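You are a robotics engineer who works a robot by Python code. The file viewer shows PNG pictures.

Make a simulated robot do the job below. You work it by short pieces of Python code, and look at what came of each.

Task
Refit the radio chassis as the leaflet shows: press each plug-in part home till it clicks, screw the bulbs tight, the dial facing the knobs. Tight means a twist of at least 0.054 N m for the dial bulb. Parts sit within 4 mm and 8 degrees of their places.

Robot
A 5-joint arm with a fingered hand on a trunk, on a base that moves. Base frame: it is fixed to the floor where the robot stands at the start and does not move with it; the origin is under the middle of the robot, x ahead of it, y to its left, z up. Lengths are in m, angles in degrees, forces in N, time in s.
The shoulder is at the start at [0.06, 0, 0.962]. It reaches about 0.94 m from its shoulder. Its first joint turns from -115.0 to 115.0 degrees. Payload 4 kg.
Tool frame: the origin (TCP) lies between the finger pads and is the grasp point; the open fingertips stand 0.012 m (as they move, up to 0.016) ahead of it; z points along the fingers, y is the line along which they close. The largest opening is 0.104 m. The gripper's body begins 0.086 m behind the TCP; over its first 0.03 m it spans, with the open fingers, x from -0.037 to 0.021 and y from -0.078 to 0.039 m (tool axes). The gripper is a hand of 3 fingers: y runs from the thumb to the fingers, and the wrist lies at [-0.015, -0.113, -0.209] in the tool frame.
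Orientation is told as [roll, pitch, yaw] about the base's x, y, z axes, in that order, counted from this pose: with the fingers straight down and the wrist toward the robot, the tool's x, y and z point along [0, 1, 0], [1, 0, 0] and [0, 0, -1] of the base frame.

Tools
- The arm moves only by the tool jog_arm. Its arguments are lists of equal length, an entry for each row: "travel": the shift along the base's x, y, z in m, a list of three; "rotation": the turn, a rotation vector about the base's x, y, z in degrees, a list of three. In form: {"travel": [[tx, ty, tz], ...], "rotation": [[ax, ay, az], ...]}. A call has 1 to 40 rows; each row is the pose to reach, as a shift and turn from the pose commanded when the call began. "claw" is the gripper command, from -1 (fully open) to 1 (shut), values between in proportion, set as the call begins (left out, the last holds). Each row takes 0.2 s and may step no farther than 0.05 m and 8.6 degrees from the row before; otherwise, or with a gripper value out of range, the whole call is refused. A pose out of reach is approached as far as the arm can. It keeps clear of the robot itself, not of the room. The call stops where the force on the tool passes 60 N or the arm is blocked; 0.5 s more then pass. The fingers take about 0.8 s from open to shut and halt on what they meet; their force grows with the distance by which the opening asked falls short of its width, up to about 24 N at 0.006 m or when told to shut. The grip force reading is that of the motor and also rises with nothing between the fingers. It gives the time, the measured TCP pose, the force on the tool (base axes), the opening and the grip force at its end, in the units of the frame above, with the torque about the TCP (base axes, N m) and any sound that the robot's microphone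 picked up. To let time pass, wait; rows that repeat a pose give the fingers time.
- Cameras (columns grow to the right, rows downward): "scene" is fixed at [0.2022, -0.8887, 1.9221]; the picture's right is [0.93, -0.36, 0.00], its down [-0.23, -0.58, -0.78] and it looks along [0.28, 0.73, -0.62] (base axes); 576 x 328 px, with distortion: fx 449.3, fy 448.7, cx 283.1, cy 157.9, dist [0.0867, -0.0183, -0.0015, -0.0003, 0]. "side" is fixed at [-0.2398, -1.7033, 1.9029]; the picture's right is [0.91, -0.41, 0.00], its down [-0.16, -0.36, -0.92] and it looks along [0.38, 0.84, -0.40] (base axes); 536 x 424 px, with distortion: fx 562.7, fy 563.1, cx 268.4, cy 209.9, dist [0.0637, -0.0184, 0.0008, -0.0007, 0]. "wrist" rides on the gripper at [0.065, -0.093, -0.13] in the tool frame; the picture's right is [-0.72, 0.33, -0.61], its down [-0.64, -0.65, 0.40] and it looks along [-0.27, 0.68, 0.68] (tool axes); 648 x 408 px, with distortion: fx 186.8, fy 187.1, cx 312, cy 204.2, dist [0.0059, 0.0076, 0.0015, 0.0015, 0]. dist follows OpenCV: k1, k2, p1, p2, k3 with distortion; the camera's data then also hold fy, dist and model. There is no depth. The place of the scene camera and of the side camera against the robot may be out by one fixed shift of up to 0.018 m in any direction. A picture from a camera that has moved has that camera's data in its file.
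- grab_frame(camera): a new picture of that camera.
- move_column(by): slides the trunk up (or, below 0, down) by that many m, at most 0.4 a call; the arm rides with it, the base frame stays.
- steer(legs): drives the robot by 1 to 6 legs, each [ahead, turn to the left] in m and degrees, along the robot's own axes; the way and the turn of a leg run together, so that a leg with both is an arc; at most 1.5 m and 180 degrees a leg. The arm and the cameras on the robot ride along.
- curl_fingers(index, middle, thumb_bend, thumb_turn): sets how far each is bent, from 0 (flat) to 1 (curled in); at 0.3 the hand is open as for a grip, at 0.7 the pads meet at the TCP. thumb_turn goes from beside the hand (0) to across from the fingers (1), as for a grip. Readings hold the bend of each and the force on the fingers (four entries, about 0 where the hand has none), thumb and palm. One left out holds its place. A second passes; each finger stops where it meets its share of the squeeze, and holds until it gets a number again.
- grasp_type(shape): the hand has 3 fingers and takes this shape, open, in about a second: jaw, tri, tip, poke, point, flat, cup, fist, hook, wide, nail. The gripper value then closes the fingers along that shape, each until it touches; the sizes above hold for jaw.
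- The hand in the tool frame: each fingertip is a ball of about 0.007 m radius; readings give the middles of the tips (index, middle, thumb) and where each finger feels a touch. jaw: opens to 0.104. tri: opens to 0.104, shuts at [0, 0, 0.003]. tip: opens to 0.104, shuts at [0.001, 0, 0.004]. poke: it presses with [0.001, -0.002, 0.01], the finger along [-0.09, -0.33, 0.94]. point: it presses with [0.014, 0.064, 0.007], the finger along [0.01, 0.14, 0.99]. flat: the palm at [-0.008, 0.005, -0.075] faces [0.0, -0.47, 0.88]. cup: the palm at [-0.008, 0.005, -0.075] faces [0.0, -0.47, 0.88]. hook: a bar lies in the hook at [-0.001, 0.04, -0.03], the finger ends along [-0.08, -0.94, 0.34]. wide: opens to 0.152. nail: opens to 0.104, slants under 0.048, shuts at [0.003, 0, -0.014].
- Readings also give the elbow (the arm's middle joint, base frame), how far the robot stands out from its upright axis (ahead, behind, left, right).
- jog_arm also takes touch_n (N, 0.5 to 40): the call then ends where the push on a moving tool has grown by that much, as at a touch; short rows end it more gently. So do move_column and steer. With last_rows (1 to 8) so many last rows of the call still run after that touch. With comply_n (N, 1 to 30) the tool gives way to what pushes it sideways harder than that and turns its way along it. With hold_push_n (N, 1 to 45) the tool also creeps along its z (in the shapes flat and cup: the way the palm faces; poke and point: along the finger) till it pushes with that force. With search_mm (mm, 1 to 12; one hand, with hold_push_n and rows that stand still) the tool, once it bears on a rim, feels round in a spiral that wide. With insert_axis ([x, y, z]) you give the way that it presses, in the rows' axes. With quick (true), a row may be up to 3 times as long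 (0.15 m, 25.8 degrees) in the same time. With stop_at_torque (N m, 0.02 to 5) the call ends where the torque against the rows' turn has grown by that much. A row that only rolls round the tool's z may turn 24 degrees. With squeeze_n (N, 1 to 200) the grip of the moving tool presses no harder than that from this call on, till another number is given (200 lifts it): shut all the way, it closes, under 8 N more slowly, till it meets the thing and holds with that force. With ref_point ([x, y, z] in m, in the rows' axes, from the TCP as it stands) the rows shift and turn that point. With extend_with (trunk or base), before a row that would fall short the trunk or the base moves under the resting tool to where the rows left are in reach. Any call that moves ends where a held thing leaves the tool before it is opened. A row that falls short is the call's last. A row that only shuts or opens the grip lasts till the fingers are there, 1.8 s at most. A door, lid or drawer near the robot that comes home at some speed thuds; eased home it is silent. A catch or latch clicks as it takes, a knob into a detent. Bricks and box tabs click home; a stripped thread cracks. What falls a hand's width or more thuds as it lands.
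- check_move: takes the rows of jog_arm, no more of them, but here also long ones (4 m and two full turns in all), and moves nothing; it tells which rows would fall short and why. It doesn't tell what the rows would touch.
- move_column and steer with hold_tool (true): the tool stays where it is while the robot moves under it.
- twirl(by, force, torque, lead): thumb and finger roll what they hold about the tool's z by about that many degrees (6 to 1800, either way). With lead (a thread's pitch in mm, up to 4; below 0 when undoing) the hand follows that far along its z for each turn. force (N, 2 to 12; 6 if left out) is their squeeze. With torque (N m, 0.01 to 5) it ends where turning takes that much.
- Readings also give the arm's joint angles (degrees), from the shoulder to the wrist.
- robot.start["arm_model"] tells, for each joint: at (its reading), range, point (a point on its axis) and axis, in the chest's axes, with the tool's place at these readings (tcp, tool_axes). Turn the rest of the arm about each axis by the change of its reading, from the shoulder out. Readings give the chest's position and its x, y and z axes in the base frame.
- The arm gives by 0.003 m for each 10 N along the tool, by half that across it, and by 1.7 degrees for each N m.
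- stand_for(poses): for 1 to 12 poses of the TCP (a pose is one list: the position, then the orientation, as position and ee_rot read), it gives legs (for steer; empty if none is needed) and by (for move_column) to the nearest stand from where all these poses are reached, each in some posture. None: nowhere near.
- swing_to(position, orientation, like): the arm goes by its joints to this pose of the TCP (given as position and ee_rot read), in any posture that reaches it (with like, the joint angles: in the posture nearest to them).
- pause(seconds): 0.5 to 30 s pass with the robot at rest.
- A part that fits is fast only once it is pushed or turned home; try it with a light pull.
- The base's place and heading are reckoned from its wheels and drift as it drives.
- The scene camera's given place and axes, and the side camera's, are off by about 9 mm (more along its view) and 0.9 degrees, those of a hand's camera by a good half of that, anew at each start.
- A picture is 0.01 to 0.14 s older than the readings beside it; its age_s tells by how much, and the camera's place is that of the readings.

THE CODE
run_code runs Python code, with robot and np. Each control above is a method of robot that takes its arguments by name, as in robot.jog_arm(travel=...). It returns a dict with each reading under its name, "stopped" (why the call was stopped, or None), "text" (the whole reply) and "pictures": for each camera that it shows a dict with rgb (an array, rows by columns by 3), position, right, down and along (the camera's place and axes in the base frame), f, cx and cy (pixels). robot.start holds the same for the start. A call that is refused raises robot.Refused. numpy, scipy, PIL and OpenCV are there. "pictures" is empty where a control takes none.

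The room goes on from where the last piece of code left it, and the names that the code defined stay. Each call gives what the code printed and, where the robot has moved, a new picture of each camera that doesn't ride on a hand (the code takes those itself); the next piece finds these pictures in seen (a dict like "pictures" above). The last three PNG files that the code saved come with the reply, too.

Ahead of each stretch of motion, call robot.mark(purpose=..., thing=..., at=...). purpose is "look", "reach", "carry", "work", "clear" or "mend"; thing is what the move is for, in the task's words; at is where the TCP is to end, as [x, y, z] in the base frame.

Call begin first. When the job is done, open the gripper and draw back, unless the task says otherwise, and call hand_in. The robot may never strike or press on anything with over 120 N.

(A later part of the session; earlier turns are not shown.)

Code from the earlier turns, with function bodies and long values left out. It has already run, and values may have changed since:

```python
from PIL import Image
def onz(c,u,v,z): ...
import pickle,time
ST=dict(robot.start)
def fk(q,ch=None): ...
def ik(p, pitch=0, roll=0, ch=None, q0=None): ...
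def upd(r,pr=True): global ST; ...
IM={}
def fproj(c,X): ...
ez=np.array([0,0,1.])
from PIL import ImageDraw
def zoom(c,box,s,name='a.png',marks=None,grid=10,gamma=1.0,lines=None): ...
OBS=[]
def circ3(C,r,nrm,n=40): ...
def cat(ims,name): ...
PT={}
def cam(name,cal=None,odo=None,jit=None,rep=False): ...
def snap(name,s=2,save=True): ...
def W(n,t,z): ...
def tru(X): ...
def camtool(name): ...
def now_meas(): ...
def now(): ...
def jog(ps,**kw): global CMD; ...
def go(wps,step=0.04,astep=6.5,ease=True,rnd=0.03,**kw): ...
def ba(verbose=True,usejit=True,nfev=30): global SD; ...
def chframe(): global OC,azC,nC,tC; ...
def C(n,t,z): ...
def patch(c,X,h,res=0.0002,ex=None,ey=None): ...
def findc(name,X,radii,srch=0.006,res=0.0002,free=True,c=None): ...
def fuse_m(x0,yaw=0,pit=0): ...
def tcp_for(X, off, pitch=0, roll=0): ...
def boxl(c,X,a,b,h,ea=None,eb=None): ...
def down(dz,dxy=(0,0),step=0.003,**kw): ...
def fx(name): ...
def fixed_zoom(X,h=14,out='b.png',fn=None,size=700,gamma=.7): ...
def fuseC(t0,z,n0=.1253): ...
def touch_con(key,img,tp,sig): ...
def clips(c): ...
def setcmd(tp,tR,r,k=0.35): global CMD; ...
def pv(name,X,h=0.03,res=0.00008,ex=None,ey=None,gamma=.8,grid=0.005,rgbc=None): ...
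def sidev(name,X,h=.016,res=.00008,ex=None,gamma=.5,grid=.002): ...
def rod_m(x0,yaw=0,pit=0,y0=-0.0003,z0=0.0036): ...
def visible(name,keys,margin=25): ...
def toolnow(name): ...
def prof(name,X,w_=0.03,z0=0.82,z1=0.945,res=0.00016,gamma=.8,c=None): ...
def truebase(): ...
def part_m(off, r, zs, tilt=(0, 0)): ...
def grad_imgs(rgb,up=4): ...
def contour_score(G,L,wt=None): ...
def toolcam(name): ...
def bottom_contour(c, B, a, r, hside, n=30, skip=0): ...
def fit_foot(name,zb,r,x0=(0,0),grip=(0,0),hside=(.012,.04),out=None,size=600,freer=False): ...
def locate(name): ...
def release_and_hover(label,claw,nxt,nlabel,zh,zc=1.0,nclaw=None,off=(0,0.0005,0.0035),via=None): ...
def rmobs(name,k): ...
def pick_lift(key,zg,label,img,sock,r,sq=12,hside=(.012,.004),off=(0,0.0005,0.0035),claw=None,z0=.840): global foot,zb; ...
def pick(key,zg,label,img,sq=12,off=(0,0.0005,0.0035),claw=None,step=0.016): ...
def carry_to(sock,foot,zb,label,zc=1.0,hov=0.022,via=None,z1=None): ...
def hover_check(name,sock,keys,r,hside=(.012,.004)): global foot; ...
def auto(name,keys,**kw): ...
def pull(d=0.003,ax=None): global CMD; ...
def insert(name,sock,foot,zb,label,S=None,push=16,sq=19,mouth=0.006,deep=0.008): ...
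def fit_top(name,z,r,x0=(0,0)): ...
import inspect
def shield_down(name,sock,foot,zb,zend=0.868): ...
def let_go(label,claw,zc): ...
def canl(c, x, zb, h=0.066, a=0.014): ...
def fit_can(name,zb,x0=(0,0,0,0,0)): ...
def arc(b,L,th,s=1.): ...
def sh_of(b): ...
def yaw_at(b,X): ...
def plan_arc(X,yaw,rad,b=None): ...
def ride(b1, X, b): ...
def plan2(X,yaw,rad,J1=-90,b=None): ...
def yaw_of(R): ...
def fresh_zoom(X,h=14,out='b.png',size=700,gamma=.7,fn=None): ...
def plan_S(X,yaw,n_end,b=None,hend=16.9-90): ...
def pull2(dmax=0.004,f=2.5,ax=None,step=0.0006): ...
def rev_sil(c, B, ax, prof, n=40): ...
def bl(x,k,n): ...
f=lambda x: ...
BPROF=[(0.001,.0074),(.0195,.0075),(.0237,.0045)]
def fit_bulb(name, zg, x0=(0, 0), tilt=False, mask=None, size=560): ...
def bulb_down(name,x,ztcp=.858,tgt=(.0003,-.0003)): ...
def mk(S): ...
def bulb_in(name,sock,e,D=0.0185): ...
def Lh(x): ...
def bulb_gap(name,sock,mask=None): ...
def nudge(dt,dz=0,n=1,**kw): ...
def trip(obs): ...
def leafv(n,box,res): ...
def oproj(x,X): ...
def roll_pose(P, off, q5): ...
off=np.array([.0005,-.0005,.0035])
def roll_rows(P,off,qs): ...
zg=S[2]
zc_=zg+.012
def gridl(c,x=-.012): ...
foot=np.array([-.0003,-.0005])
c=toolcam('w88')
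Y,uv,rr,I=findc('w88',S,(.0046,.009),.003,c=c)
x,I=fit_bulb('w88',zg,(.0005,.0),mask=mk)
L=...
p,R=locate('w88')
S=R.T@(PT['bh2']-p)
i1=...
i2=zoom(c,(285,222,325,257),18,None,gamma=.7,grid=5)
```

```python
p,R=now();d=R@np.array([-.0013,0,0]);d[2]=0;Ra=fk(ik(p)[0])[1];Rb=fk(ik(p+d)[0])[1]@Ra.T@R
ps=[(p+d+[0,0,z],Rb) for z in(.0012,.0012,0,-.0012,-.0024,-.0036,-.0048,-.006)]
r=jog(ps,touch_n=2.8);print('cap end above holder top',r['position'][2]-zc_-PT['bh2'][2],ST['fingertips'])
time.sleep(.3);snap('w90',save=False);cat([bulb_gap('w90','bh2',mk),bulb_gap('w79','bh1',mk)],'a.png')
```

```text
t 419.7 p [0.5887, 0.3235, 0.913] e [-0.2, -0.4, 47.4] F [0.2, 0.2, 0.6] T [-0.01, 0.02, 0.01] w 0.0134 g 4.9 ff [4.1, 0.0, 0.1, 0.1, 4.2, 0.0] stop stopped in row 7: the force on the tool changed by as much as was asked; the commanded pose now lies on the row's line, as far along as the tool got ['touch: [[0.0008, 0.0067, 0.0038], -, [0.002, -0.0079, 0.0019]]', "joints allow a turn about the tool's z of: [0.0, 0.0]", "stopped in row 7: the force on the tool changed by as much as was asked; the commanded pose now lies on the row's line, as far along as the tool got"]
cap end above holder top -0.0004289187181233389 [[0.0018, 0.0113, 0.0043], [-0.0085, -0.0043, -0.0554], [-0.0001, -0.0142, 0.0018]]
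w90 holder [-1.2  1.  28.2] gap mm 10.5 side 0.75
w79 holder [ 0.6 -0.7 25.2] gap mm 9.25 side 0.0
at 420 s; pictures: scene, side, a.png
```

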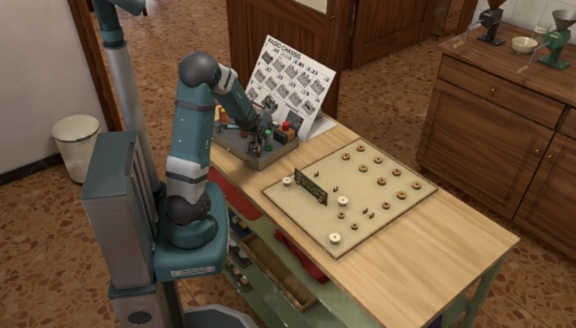

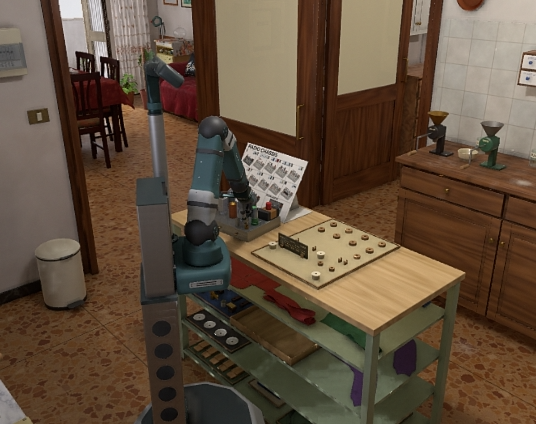

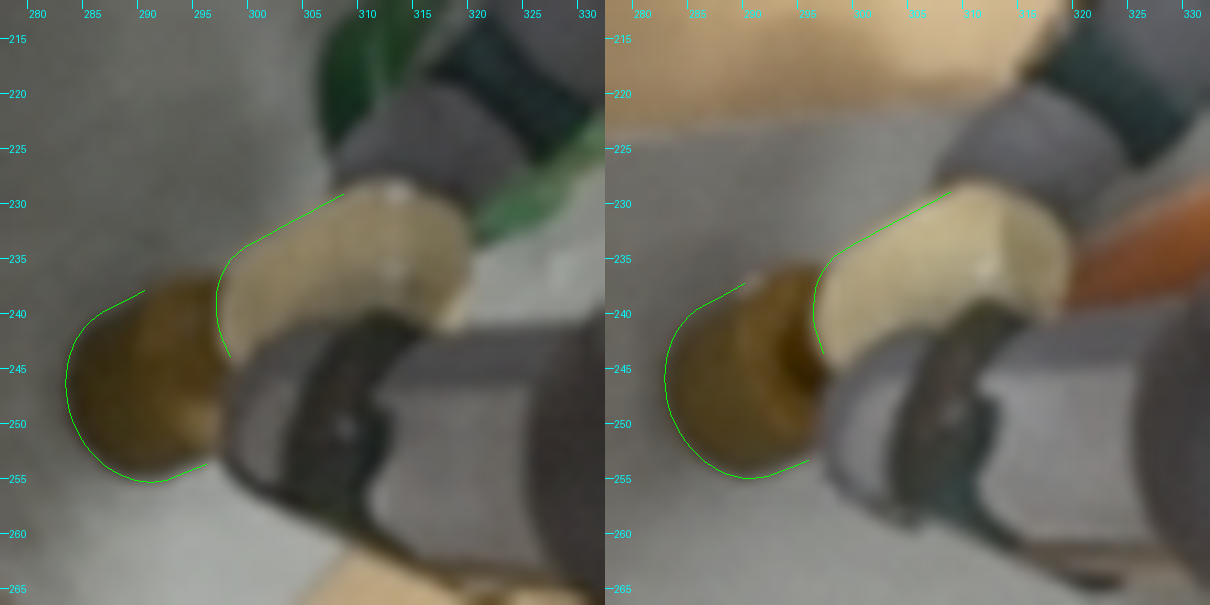

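```python
def avgsnap(name,n=8):
    c=snap(name,save=False);c['rgb']=np.mean([robot.grab_frame(camera='wrist')['pictures']['wrist']['rgb'] for i in range(n)],0).round().astype(np.uint8);return c
avgsnap('w90b');c=toolcam('w90b')
def enh(c,box,s,lo,hi,lines=None):
    d=dict(c);d['rgb']=np.clip((c['rgb'].astype(float)-lo)/(hi-lo)*255,0,255).astype(np.uint8);return zoom(d,box,s,None,grid=5,lines=lines)
H=np.array([-.0012,.001,.0282])
cat([enh(c,(280,230,308,258),25,0,90),enh(c,(280,230,308,258),25,0,90,[fproj(c,circ3(H,r_,ez)) for r_ in(.0046,.009)])],'a.png')
cat([enh(toolcam('w89'),(280,230,308,258),25,0,90),enh(toolcam('w79'),(280,230,308,258),25,0,90)],'b.png')
```

```text
at 420 s; pictures: a.png, b.png
```

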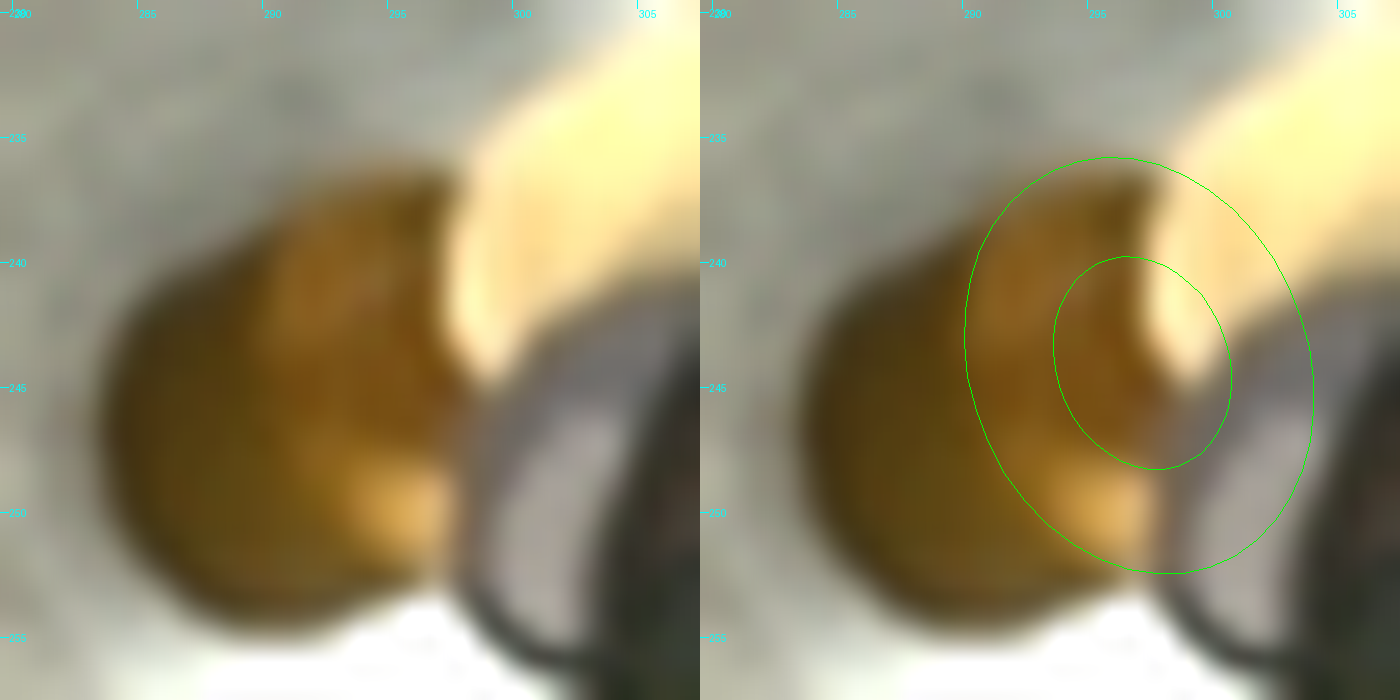

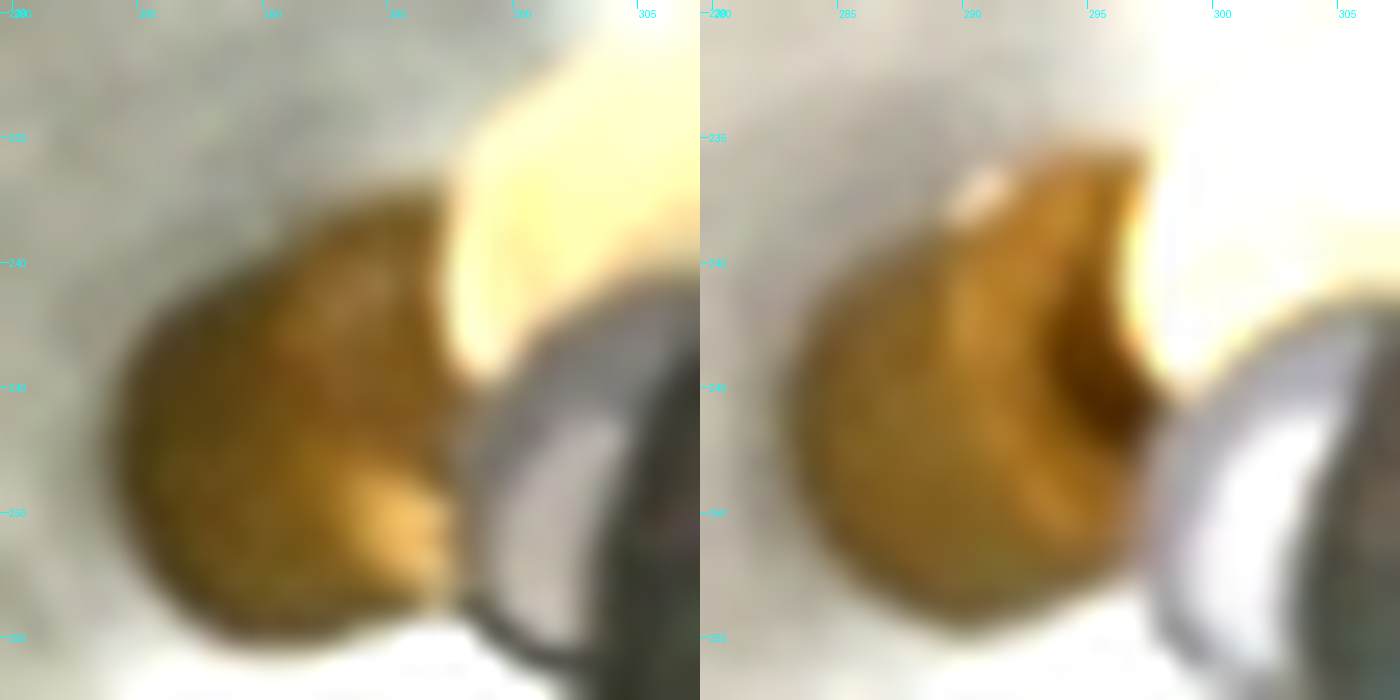

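```python
e=onz(c,297.2,244.0,.0282)-onz(c,296.1,243.6,.0282);print(e)
p,R=now();d=R@np.r_[e[:2],0];d[2]=0;Ra=fk(ik(p)[0])[1];Rb=fk(ik(p+d)[0])[1]@Ra.T@R
ps=[(p+d+[0,0,z],Rb) for z in(.0018,.0018,.0006,-.0006,-.0018,-.003,-.0042,-.0054)]
r=jog(ps,touch_n=2.8);print('cap end above holder top',r['position'][2]-zc_-PT['bh2'][2],ST['fingertips'])
time.sleep(.3);avgsnap('w91',4);cat([bulb_gap('w91','bh2',mk),enh(toolcam('w91'),(280,230,308,258),605/28,0,90)],'a.png')
```

```text
[-0.0014  0.0004  0.    ]
t 422.1 p [0.5897, 0.3235, 0.9083] e [-0.1, -0.4, 47.0] F [-0.2, 0.5, 1.0] T [0.0, -0.04, 0.02] w 0.0132 g 4.8 ff [4.2, 0.1, 0.0, 0.1, 3.6, 0.0] stop stopped in row 8: the force on the tool changed by as much as was asked; the commanded pose now lies on the row's line, as far along as the tool got ['touch: [[0.0006, 0.0077, 0.0039], -, [0.001, -0.0081, 0.0017]]', "joints allow a turn about the tool's z of: [0.0, 0.0]", "stopped in row 8: the force on the tool changed by as much as was asked; the commanded pose now lies on the row's line, as far along as the tool got"]
cap end above holder top -0.005128918718123376 [[0.0012, 0.0115, 0.0042], [-0.0085, -0.0043, -0.0554], [-0.0001, -0.0142, 0.0018]]
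w91 holder [ 0.   0.5 25.6] gap mm 9.5 side 0.25
at 422 s; pictures: scene, side, a.png
```

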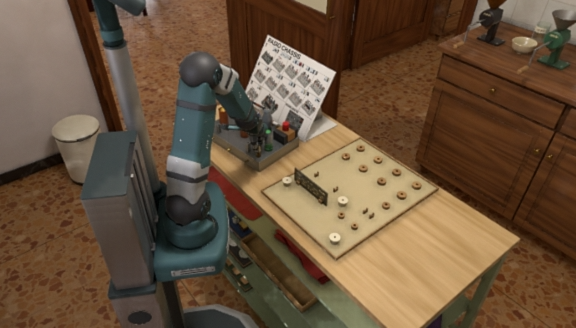

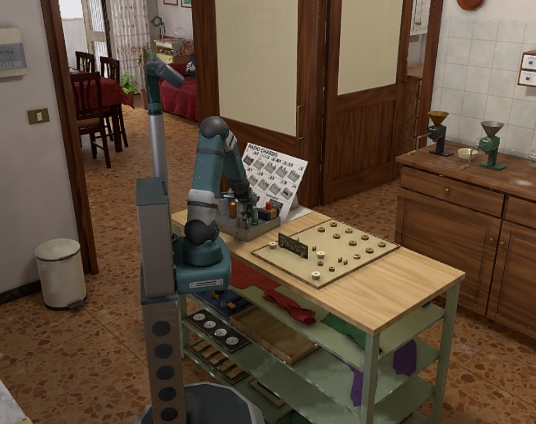

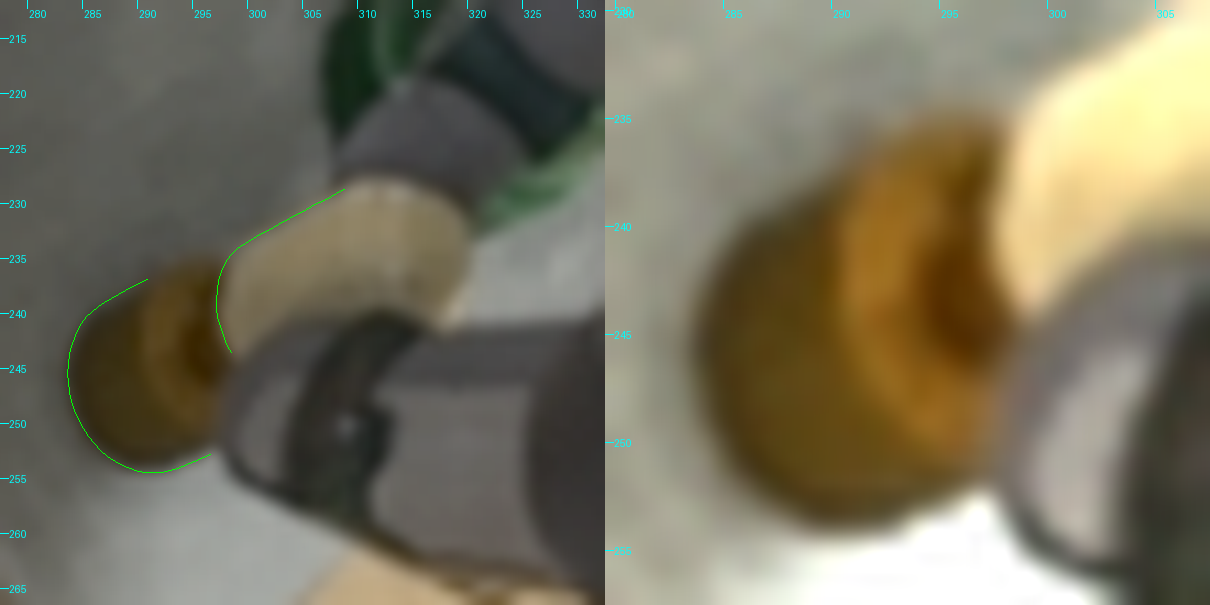

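```python
CMD=None
r=upd(robot.twirl(by=320,force=6,lead=2.6))
time.sleep(.3);snap('w92',save=False);bulb_gap('w92','bh2').save('a.png')
```

```text
t 438.8 p [0.5895, 0.3234, 0.9068] e [-0.1, -0.4, 47.0] F [0.4, -0.5, -0.3] T [-0.03, 0.01, 0.02] w 0.0214 g 0.2 ff [0.0, 0.0, 0.1, 0.0, 0.0, 0.1] stop None ['fingers rolled: 320.0', 'strokes: 8']
w92 holder [ 0.1  0.8 22.7] gap mm 6.5 side 0.0
at 439 s; pictures: scene, side, a.png
```

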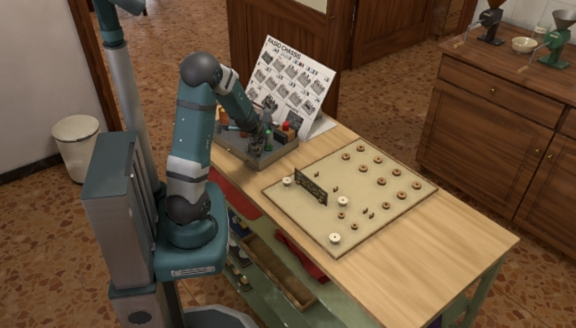

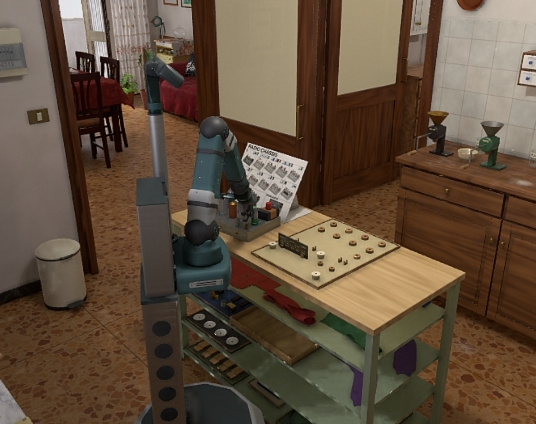

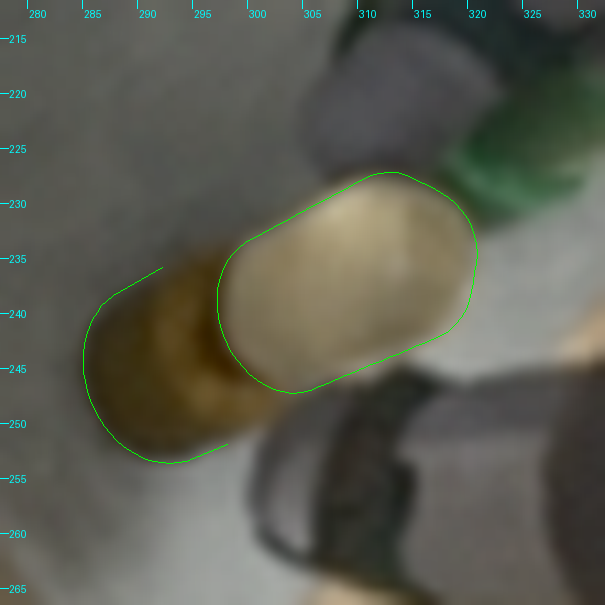

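```python
r=upd(robot.twirl(by=480,force=12,lead=2.2))
time.sleep(.3);snap('w93',save=False);bulb_gap('w93','bh2').save('a.png')
```

```text
t 451.9 p [0.59, 0.3233, 0.9047] e [-0.2, -0.4, 47.0] F [-0.4, 0.1, 0.4] T [0.01, -0.01, 0.01] w 0.0218 g 0.1 ff [0.0, 0.0, 0.0, 0.0, 0.0, 0.1] stop it turns too hard, or the strokes slip, at about 0.06 N m ['mean force: [0.38, 0.07, 0.02]', 'fingers rolled: 213.0', 'strokes: 5', 'stopped: it turns too hard, or the strokes slip, at about 0.06 N m']
w93 holder [ 0.6  0.2 20.4] gap mm 5.25 side 0.25
at 452 s; pictures: scene, side, a.png
```

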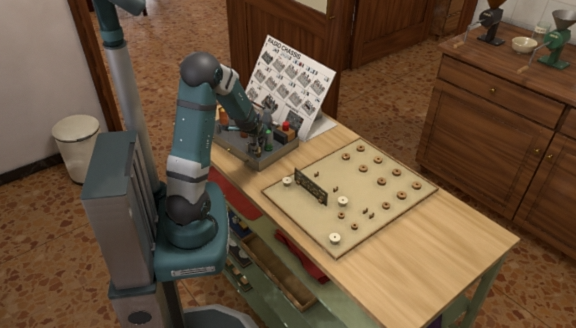

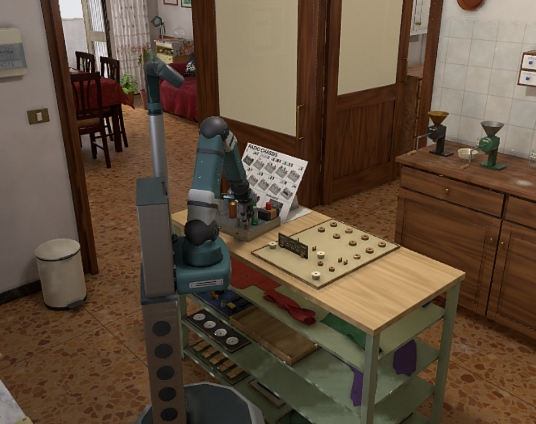

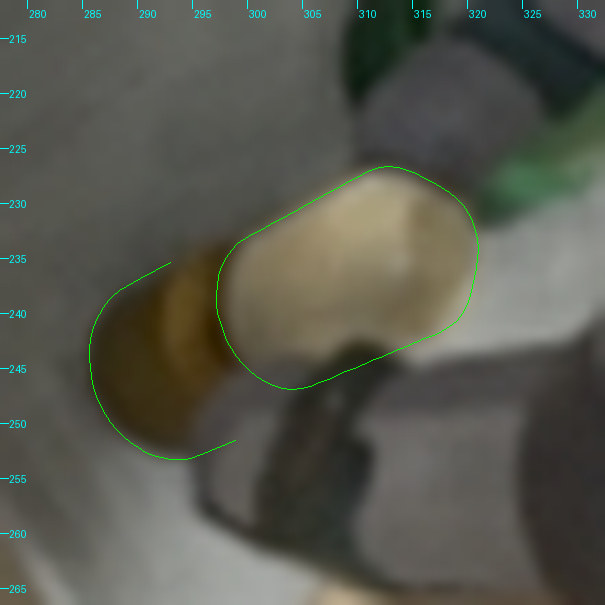

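```python
CMD=None;pm,Rm=now_meas();P=np.array([.5897,.3234,.9050])+Rm@off
r=jog(roll_rows(P+np.array([-.0005,.0005,0]),off,[-3,-9,-16,-22,-26,-28]),claw=.56);time.sleep(.4)
snap('w94',save=False);c=toolcam('w94');p,R=camtool('w94');S=R.T@(PT['bh2']-p);ax=R.T@ez
print('axis at tip height',S+ax*((.0035-S[2])/ax[2]))
zoom(c,(270,205,345,280),10,'a.png',gamma=.7,grid=5,lines=[rev_sil(c,S+ax*.0055,ax,BPROF),rev_sil(c,S-ax*.0135,ax,[(0,.009),(.0135,.009)])],marks=fproj(c,np.array(ST['fingertips'])))
```

```text
t 453.5 p [0.5886, 0.3245, 0.9041] e [-17.8, 0.2, 71.5] F [1.2, -0.1, -0.5] T [-0.03, 0.03, -0.01] w 0.0235 g 0.1 ff [0.0, 0.0, 0.0, 0.1, 0.0, 0.0] stop None ["joints allow a turn about the tool's z of: [0.0, 0.0]"]
axis at tip height [0.0013 0.0011 0.0035]
at 454 s; pictures: scene, side, a.png
```

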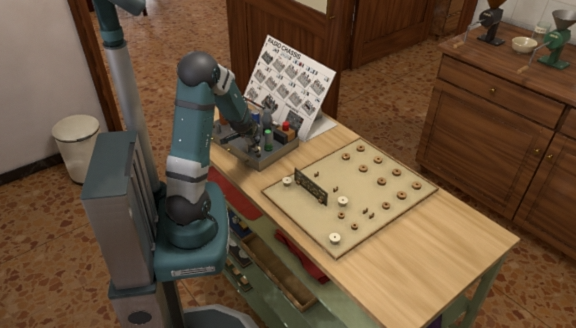

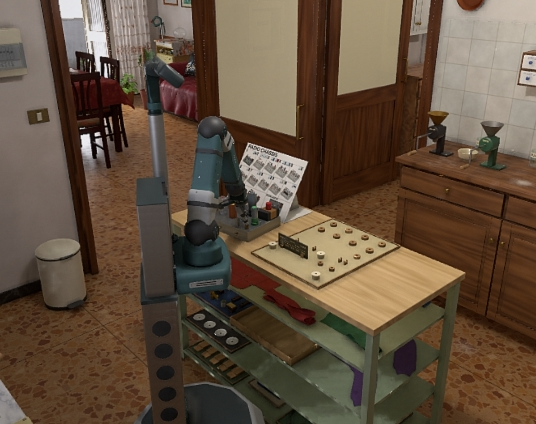

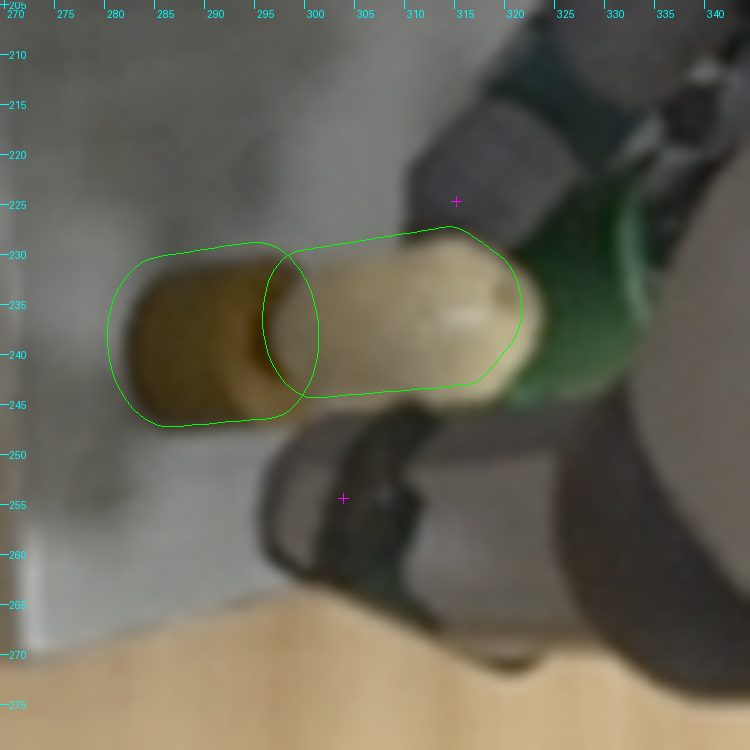

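```python
P2=P+np.array([.0005,-.0003,0])
r=jog(roll_rows(P2,off,[-28,-28]),claw=1,squeeze_n=18);print(ST['fingertips'])
r=jog(roll_rows(P2,off,np.arange(-25.5,0.1,2.55)),stop_at_torque=0.095);print(ST['fingertips'],ST['joint angles'])
Ts=[r['wrist_torque']];Fs=[r['force']]
for i in range(4):
    r=upd(robot.pause(seconds=0.5),pr=False);Ts.append(r['wrist_torque']);Fs.append(r['force'])
print(np.array(Ts),np.mean(Ts,0),np.array(Fs))
```

```text
t 454.4 p [0.5878, 0.3233, 0.9049] e [-17.7, 0.2, 71.3] F [-0.8, -1.7, 1.1] T [0.0, 0.02, -0.04] w 0.011 g 15.8 ff [1.2, 0.1, 0.1, 0.1, 2.0, 0.1] stop None ['touch: [[0.0002, 0.0101, 0.0036], -, [0.0005, -0.0059, 0.0024]]', "joints allow a turn about the tool's z of: [0.0, 0.0]"]
[[0.0017, 0.0147, 0.0035], [-0.0095, -0.0026, -0.047], [0.0001, -0.012, 0.0034]]
t 457.7 p [0.5899, 0.3235, 0.9029] e [0.0, 0.4, 47.0] F [0.8, -1.9, -0.9] T [-0.03, -0.02, 0.07] w 0.0109 g 17.5 ff [14.4, 0.0, 0.0, 0.0, 16.6, 0.0] stop None ['touch: [[0.001, 0.0081, 0.0025], -, [0.0009, -0.0061, 0.0025]]', "joints allow a turn about the tool's z of: [0.0, 0.0]"]
[[-0.0002, 0.0122, 0.0024], [-0.0082, -0.0015, -0.0581], [0.0001, -0.012, 0.0034]] [-60.2, 18.2, 0.0, 128.8, 0.0, -3.8, 0.0]
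[[-0.03 -0.02  0.07]
 [ 0.01 -0.01  0.05]
 [-0.04 -0.06  0.09]
 [-0.03  0.    0.08]
 [ 0.01 -0.03  0.06]] [-0.016 -0.024  0.07 ] [[ 0.8 -1.9 -0.9]
 [ 1.4 -3.1 -0.3]
 [ 1.5 -2.   0.7]
 [ 1.5 -2.   0.5]
 [ 1.5 -2.7  0.4]]
at 460 s; pictures: scene, side
```

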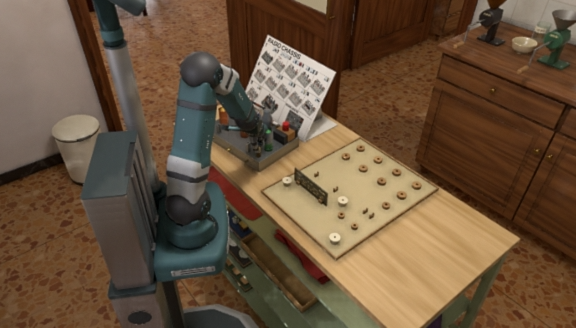

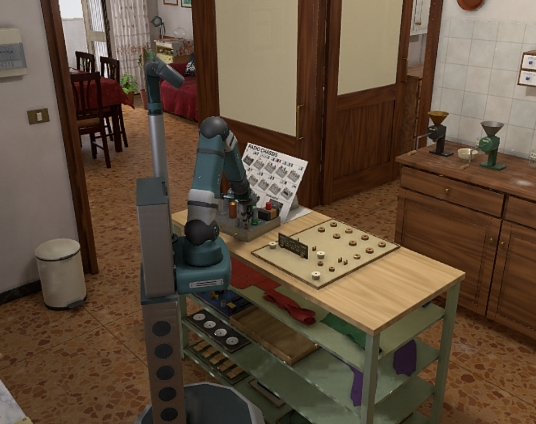

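```python
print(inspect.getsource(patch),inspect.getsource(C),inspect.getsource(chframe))
def best_views(X,n=8,minel=0):
    out=[]
    for nm,c0 in IM.items():
        if 'stand' not in c0: continue
        c=cam(nm);d=X-c['position']
        if d@c['along']<=.02: continue
        u,v=fproj(c,X)[0]
        hand=(u>325 and 165<v<275+(u-325)*.55) or (290<u<=325 and 205<v<272)
        el=np.degrees(np.arcsin(-d[2]/np.linalg.norm(d)))
        if 12<u<636 and 12<v<396 and not hand and el>=minel: out.append((round(float(np.linalg.norm(d)),3),nm,int(u),int(v),round(el)))
    return sorted(out)[:n]
for t_ in(.085,-.08):
    X=C(-.052,t_,.908);V=best_views(X,8,55);print(V)
    ims=[pv(v[1],X,h=.016,res=.00008,ex=-tC,ey=-nC,gamma=.7) for v in V]
    o=Image.new('RGB',(1600,800))
    for i,I in enumerate(ims): ImageDraw.Draw(I).text((30,380),V[i][1],fill=(255,0,0));o.paste(I,(400*(i%4),400*(i//4)))
    o.save('a.png' if t_>0 else 'b.png')
```

```text
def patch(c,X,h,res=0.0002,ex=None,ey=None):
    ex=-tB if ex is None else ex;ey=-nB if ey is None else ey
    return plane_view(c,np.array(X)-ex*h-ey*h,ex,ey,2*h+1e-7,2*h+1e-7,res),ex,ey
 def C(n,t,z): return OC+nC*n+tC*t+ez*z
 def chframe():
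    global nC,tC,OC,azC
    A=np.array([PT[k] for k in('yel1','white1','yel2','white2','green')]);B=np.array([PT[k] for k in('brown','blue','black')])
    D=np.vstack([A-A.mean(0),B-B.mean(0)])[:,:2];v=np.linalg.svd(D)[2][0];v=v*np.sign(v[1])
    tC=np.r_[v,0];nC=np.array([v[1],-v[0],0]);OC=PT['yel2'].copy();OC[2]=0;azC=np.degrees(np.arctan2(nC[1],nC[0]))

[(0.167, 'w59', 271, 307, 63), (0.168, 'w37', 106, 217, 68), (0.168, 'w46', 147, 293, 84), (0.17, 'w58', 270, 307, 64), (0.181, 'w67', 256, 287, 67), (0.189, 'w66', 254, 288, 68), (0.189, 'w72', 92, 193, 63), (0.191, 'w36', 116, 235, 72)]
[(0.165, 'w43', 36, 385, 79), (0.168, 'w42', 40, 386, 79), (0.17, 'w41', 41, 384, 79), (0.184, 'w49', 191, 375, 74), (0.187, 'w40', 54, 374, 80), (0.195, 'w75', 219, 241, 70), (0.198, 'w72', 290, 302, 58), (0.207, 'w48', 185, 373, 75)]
at 460 s; pictures: a.png, b.png
```

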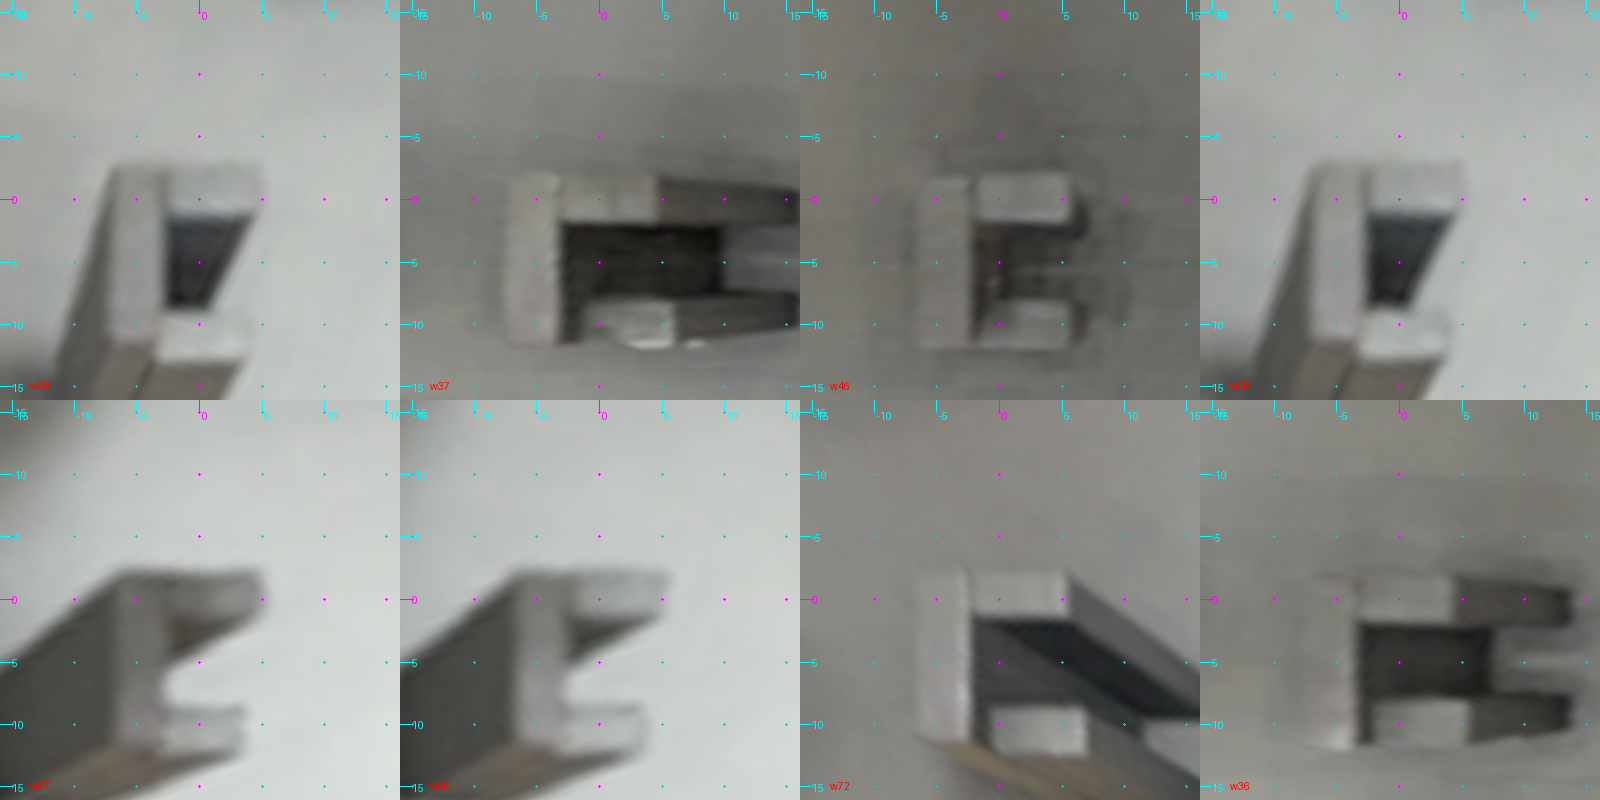

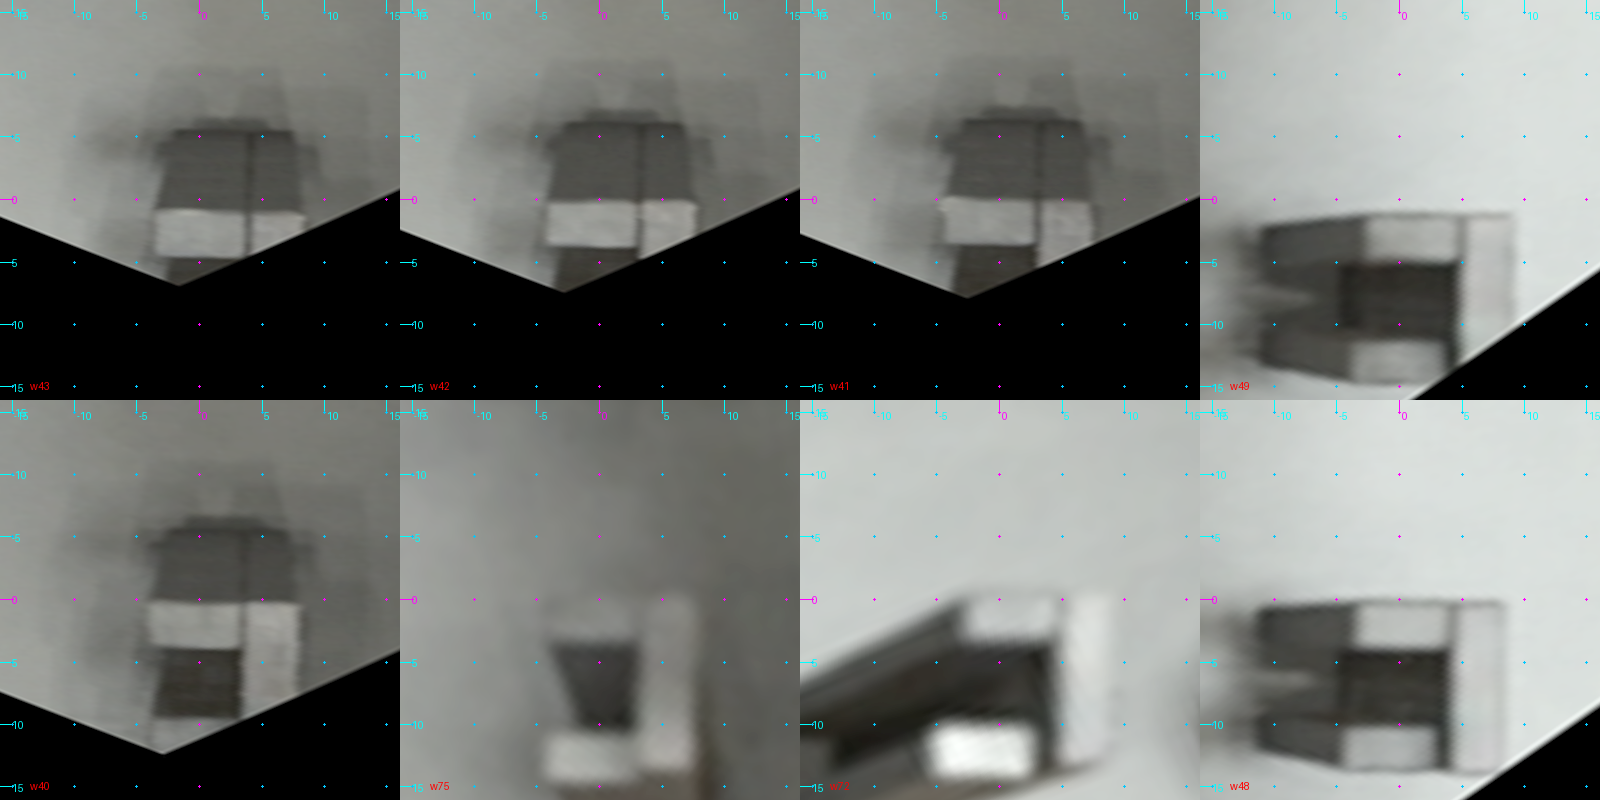

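```python
PT['postL']=C(-.0568,.0877,.908);PT['postR']=C(-.0589,-.0839,.908)
for t_ in(-.002,-.169):
    X=W(.711,t_,.887);V=best_views(X,8,35);print(V)
    ims=[pv(v[1],X,h=.016,res=.00008,gamma=.7) for v in V]
    o=Image.new('RGB',(1600,800))
    for i,I in enumerate(ims): ImageDraw.Draw(I).text((30,380),V[i][1],fill=(255,0,0));o.paste(I,(400*(i%4),400*(i//4)))
    o.save('a.png' if t_>-.1 else 'b.png')
```

```text
[(0.102, 'w27', 174, 236, 73), (0.145, 'w26', 171, 256, 78), (0.218, 'g_sh2', 156, 67, 37), (0.224, 'w28', 160, 276, 82), (0.233, 'w25', 207, 357, 74), (0.242, 'w60', 160, 106, 44), (0.291, 'w88', 381, 343, 35), (0.294, 'w75', 344, 384, 44)]
[(0.105, 'w5', 57, 176, 59), (0.105, 'w6', 58, 176, 59), (0.105, 'w7', 57, 176, 59), (0.107, 'w8', 31, 175, 58), (0.111, 'w10', 50, 180, 59), (0.112, 'w9', 49, 180, 59), (0.126, 'w87', 143, 168, 58), (0.131, 'w77', 259, 197, 54)]
at 460 s; pictures: a.png, b.png
```

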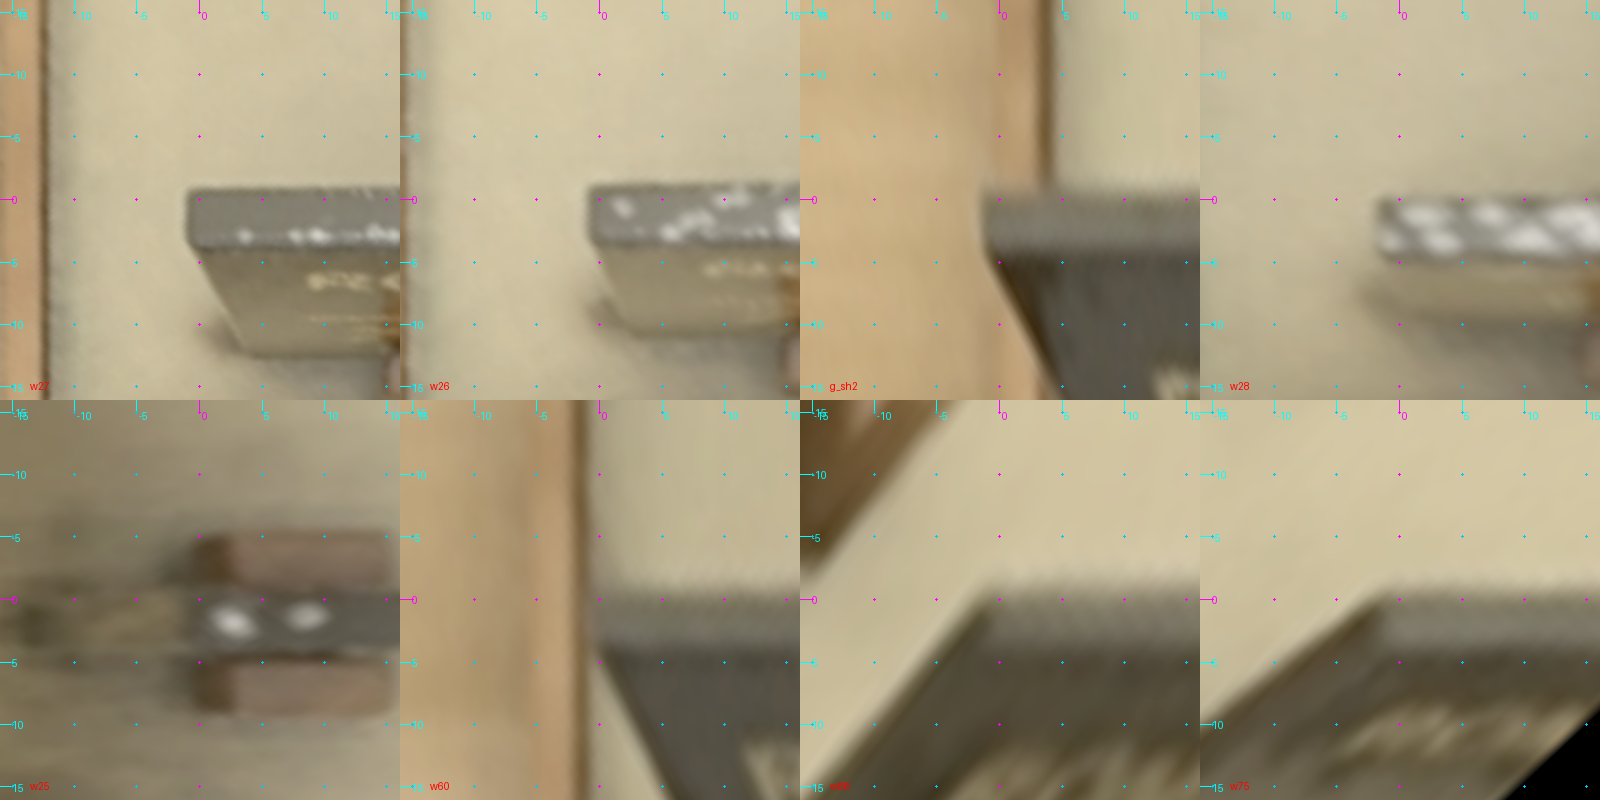

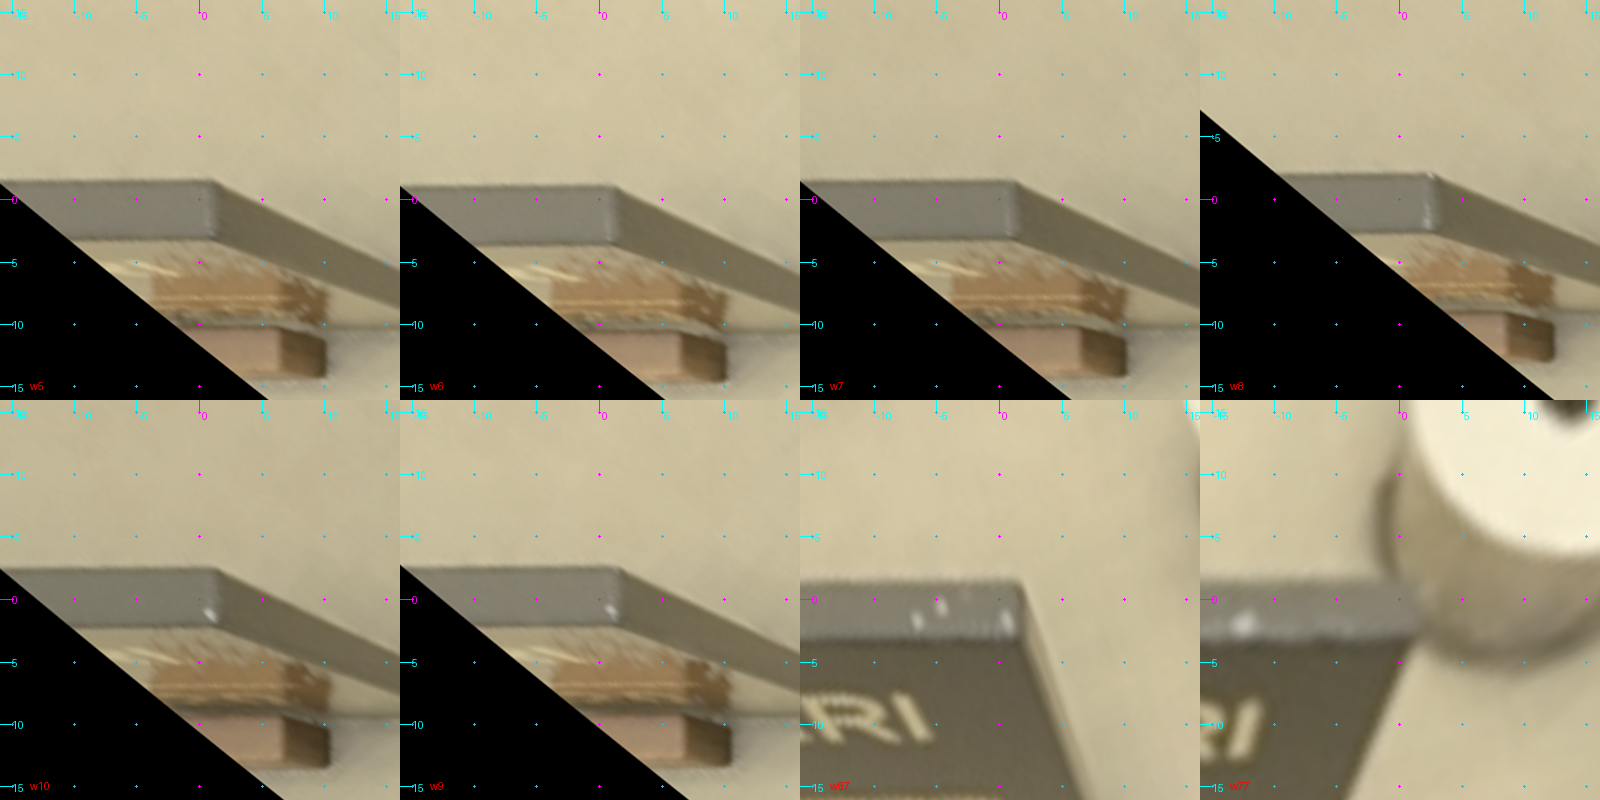

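```python
PT['dialL']=W(.7095,-.0009,.887);PT['dialR']=W(.7101,-.1707,.887);DC=(PT['dialL']+PT['dialR'])/2
CMD=None;let_go('dial bulb',0.55,.965);CMD=None;p,R=now()
h=tcp_for(np.r_[DC[:2],.905],(0,0,0.0035))
robot.mark(purpose='reach',thing='dial',at=(h-[0,0,.029]).tolist())
go([np.r_[p[:2]-[.001,.001],.945],np.r_[h[:2],.94],h],rnd=0.015)
r=upd(robot.grasp_type(shape='tri'));time.sleep(.3)
snap('w95',s=2);auto('w95',['knob1','knob2','knob3'],srch=.004,out='b.png');ba(False)
```

```text
t 461.0 p [0.5894, 0.3224, 0.906] e [-0.1, 0.3, 46.8] F [-0.1, 0.2, 0.2] T [-0.03, -0.02, 0.01] w 0.0247 g 0.0 ff [0.1, 0.1, 0.1, 0.0, 0.0, 0.0] stop None ['mean force: [0.15, -0.64, -1.05]', "joints allow a turn about the tool's z of: [0.0, 0.0]"]
t 463.3 p [0.7074, 0.1174, 0.9091] e [0.1, -0.5, 17.5] F [0.1, 0.9, 0.7] T [0.02, 0.01, 0.02] w 0.0247 g 0.0 ff [0.0, 0.0, 0.1, 0.0, 0.1, 0.0] stop None ["joints allow a turn about the tool's z of: [0.0, 0.0]"]
t 464.2 p [0.7074, 0.1172, 0.9092] e [0.1, -0.5, 17.5] F [0.5, 0.5, 0.4] T [0.01, 0.0, 0.01] w 0.0928 g 0.1 ff [0.0, 0.0, 0.0, 0.0, 0.1, 0.0] stop None []
knob1 d(mm) [1.1 0.5] r [ 3.  17.3] [196.6 234.1]
knob2 d(mm) [-8.1 -5.2] r [-0.  10.5] [352.9 276.6]
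at 464 s; pictures: scene, side, w95.png, b.png
```

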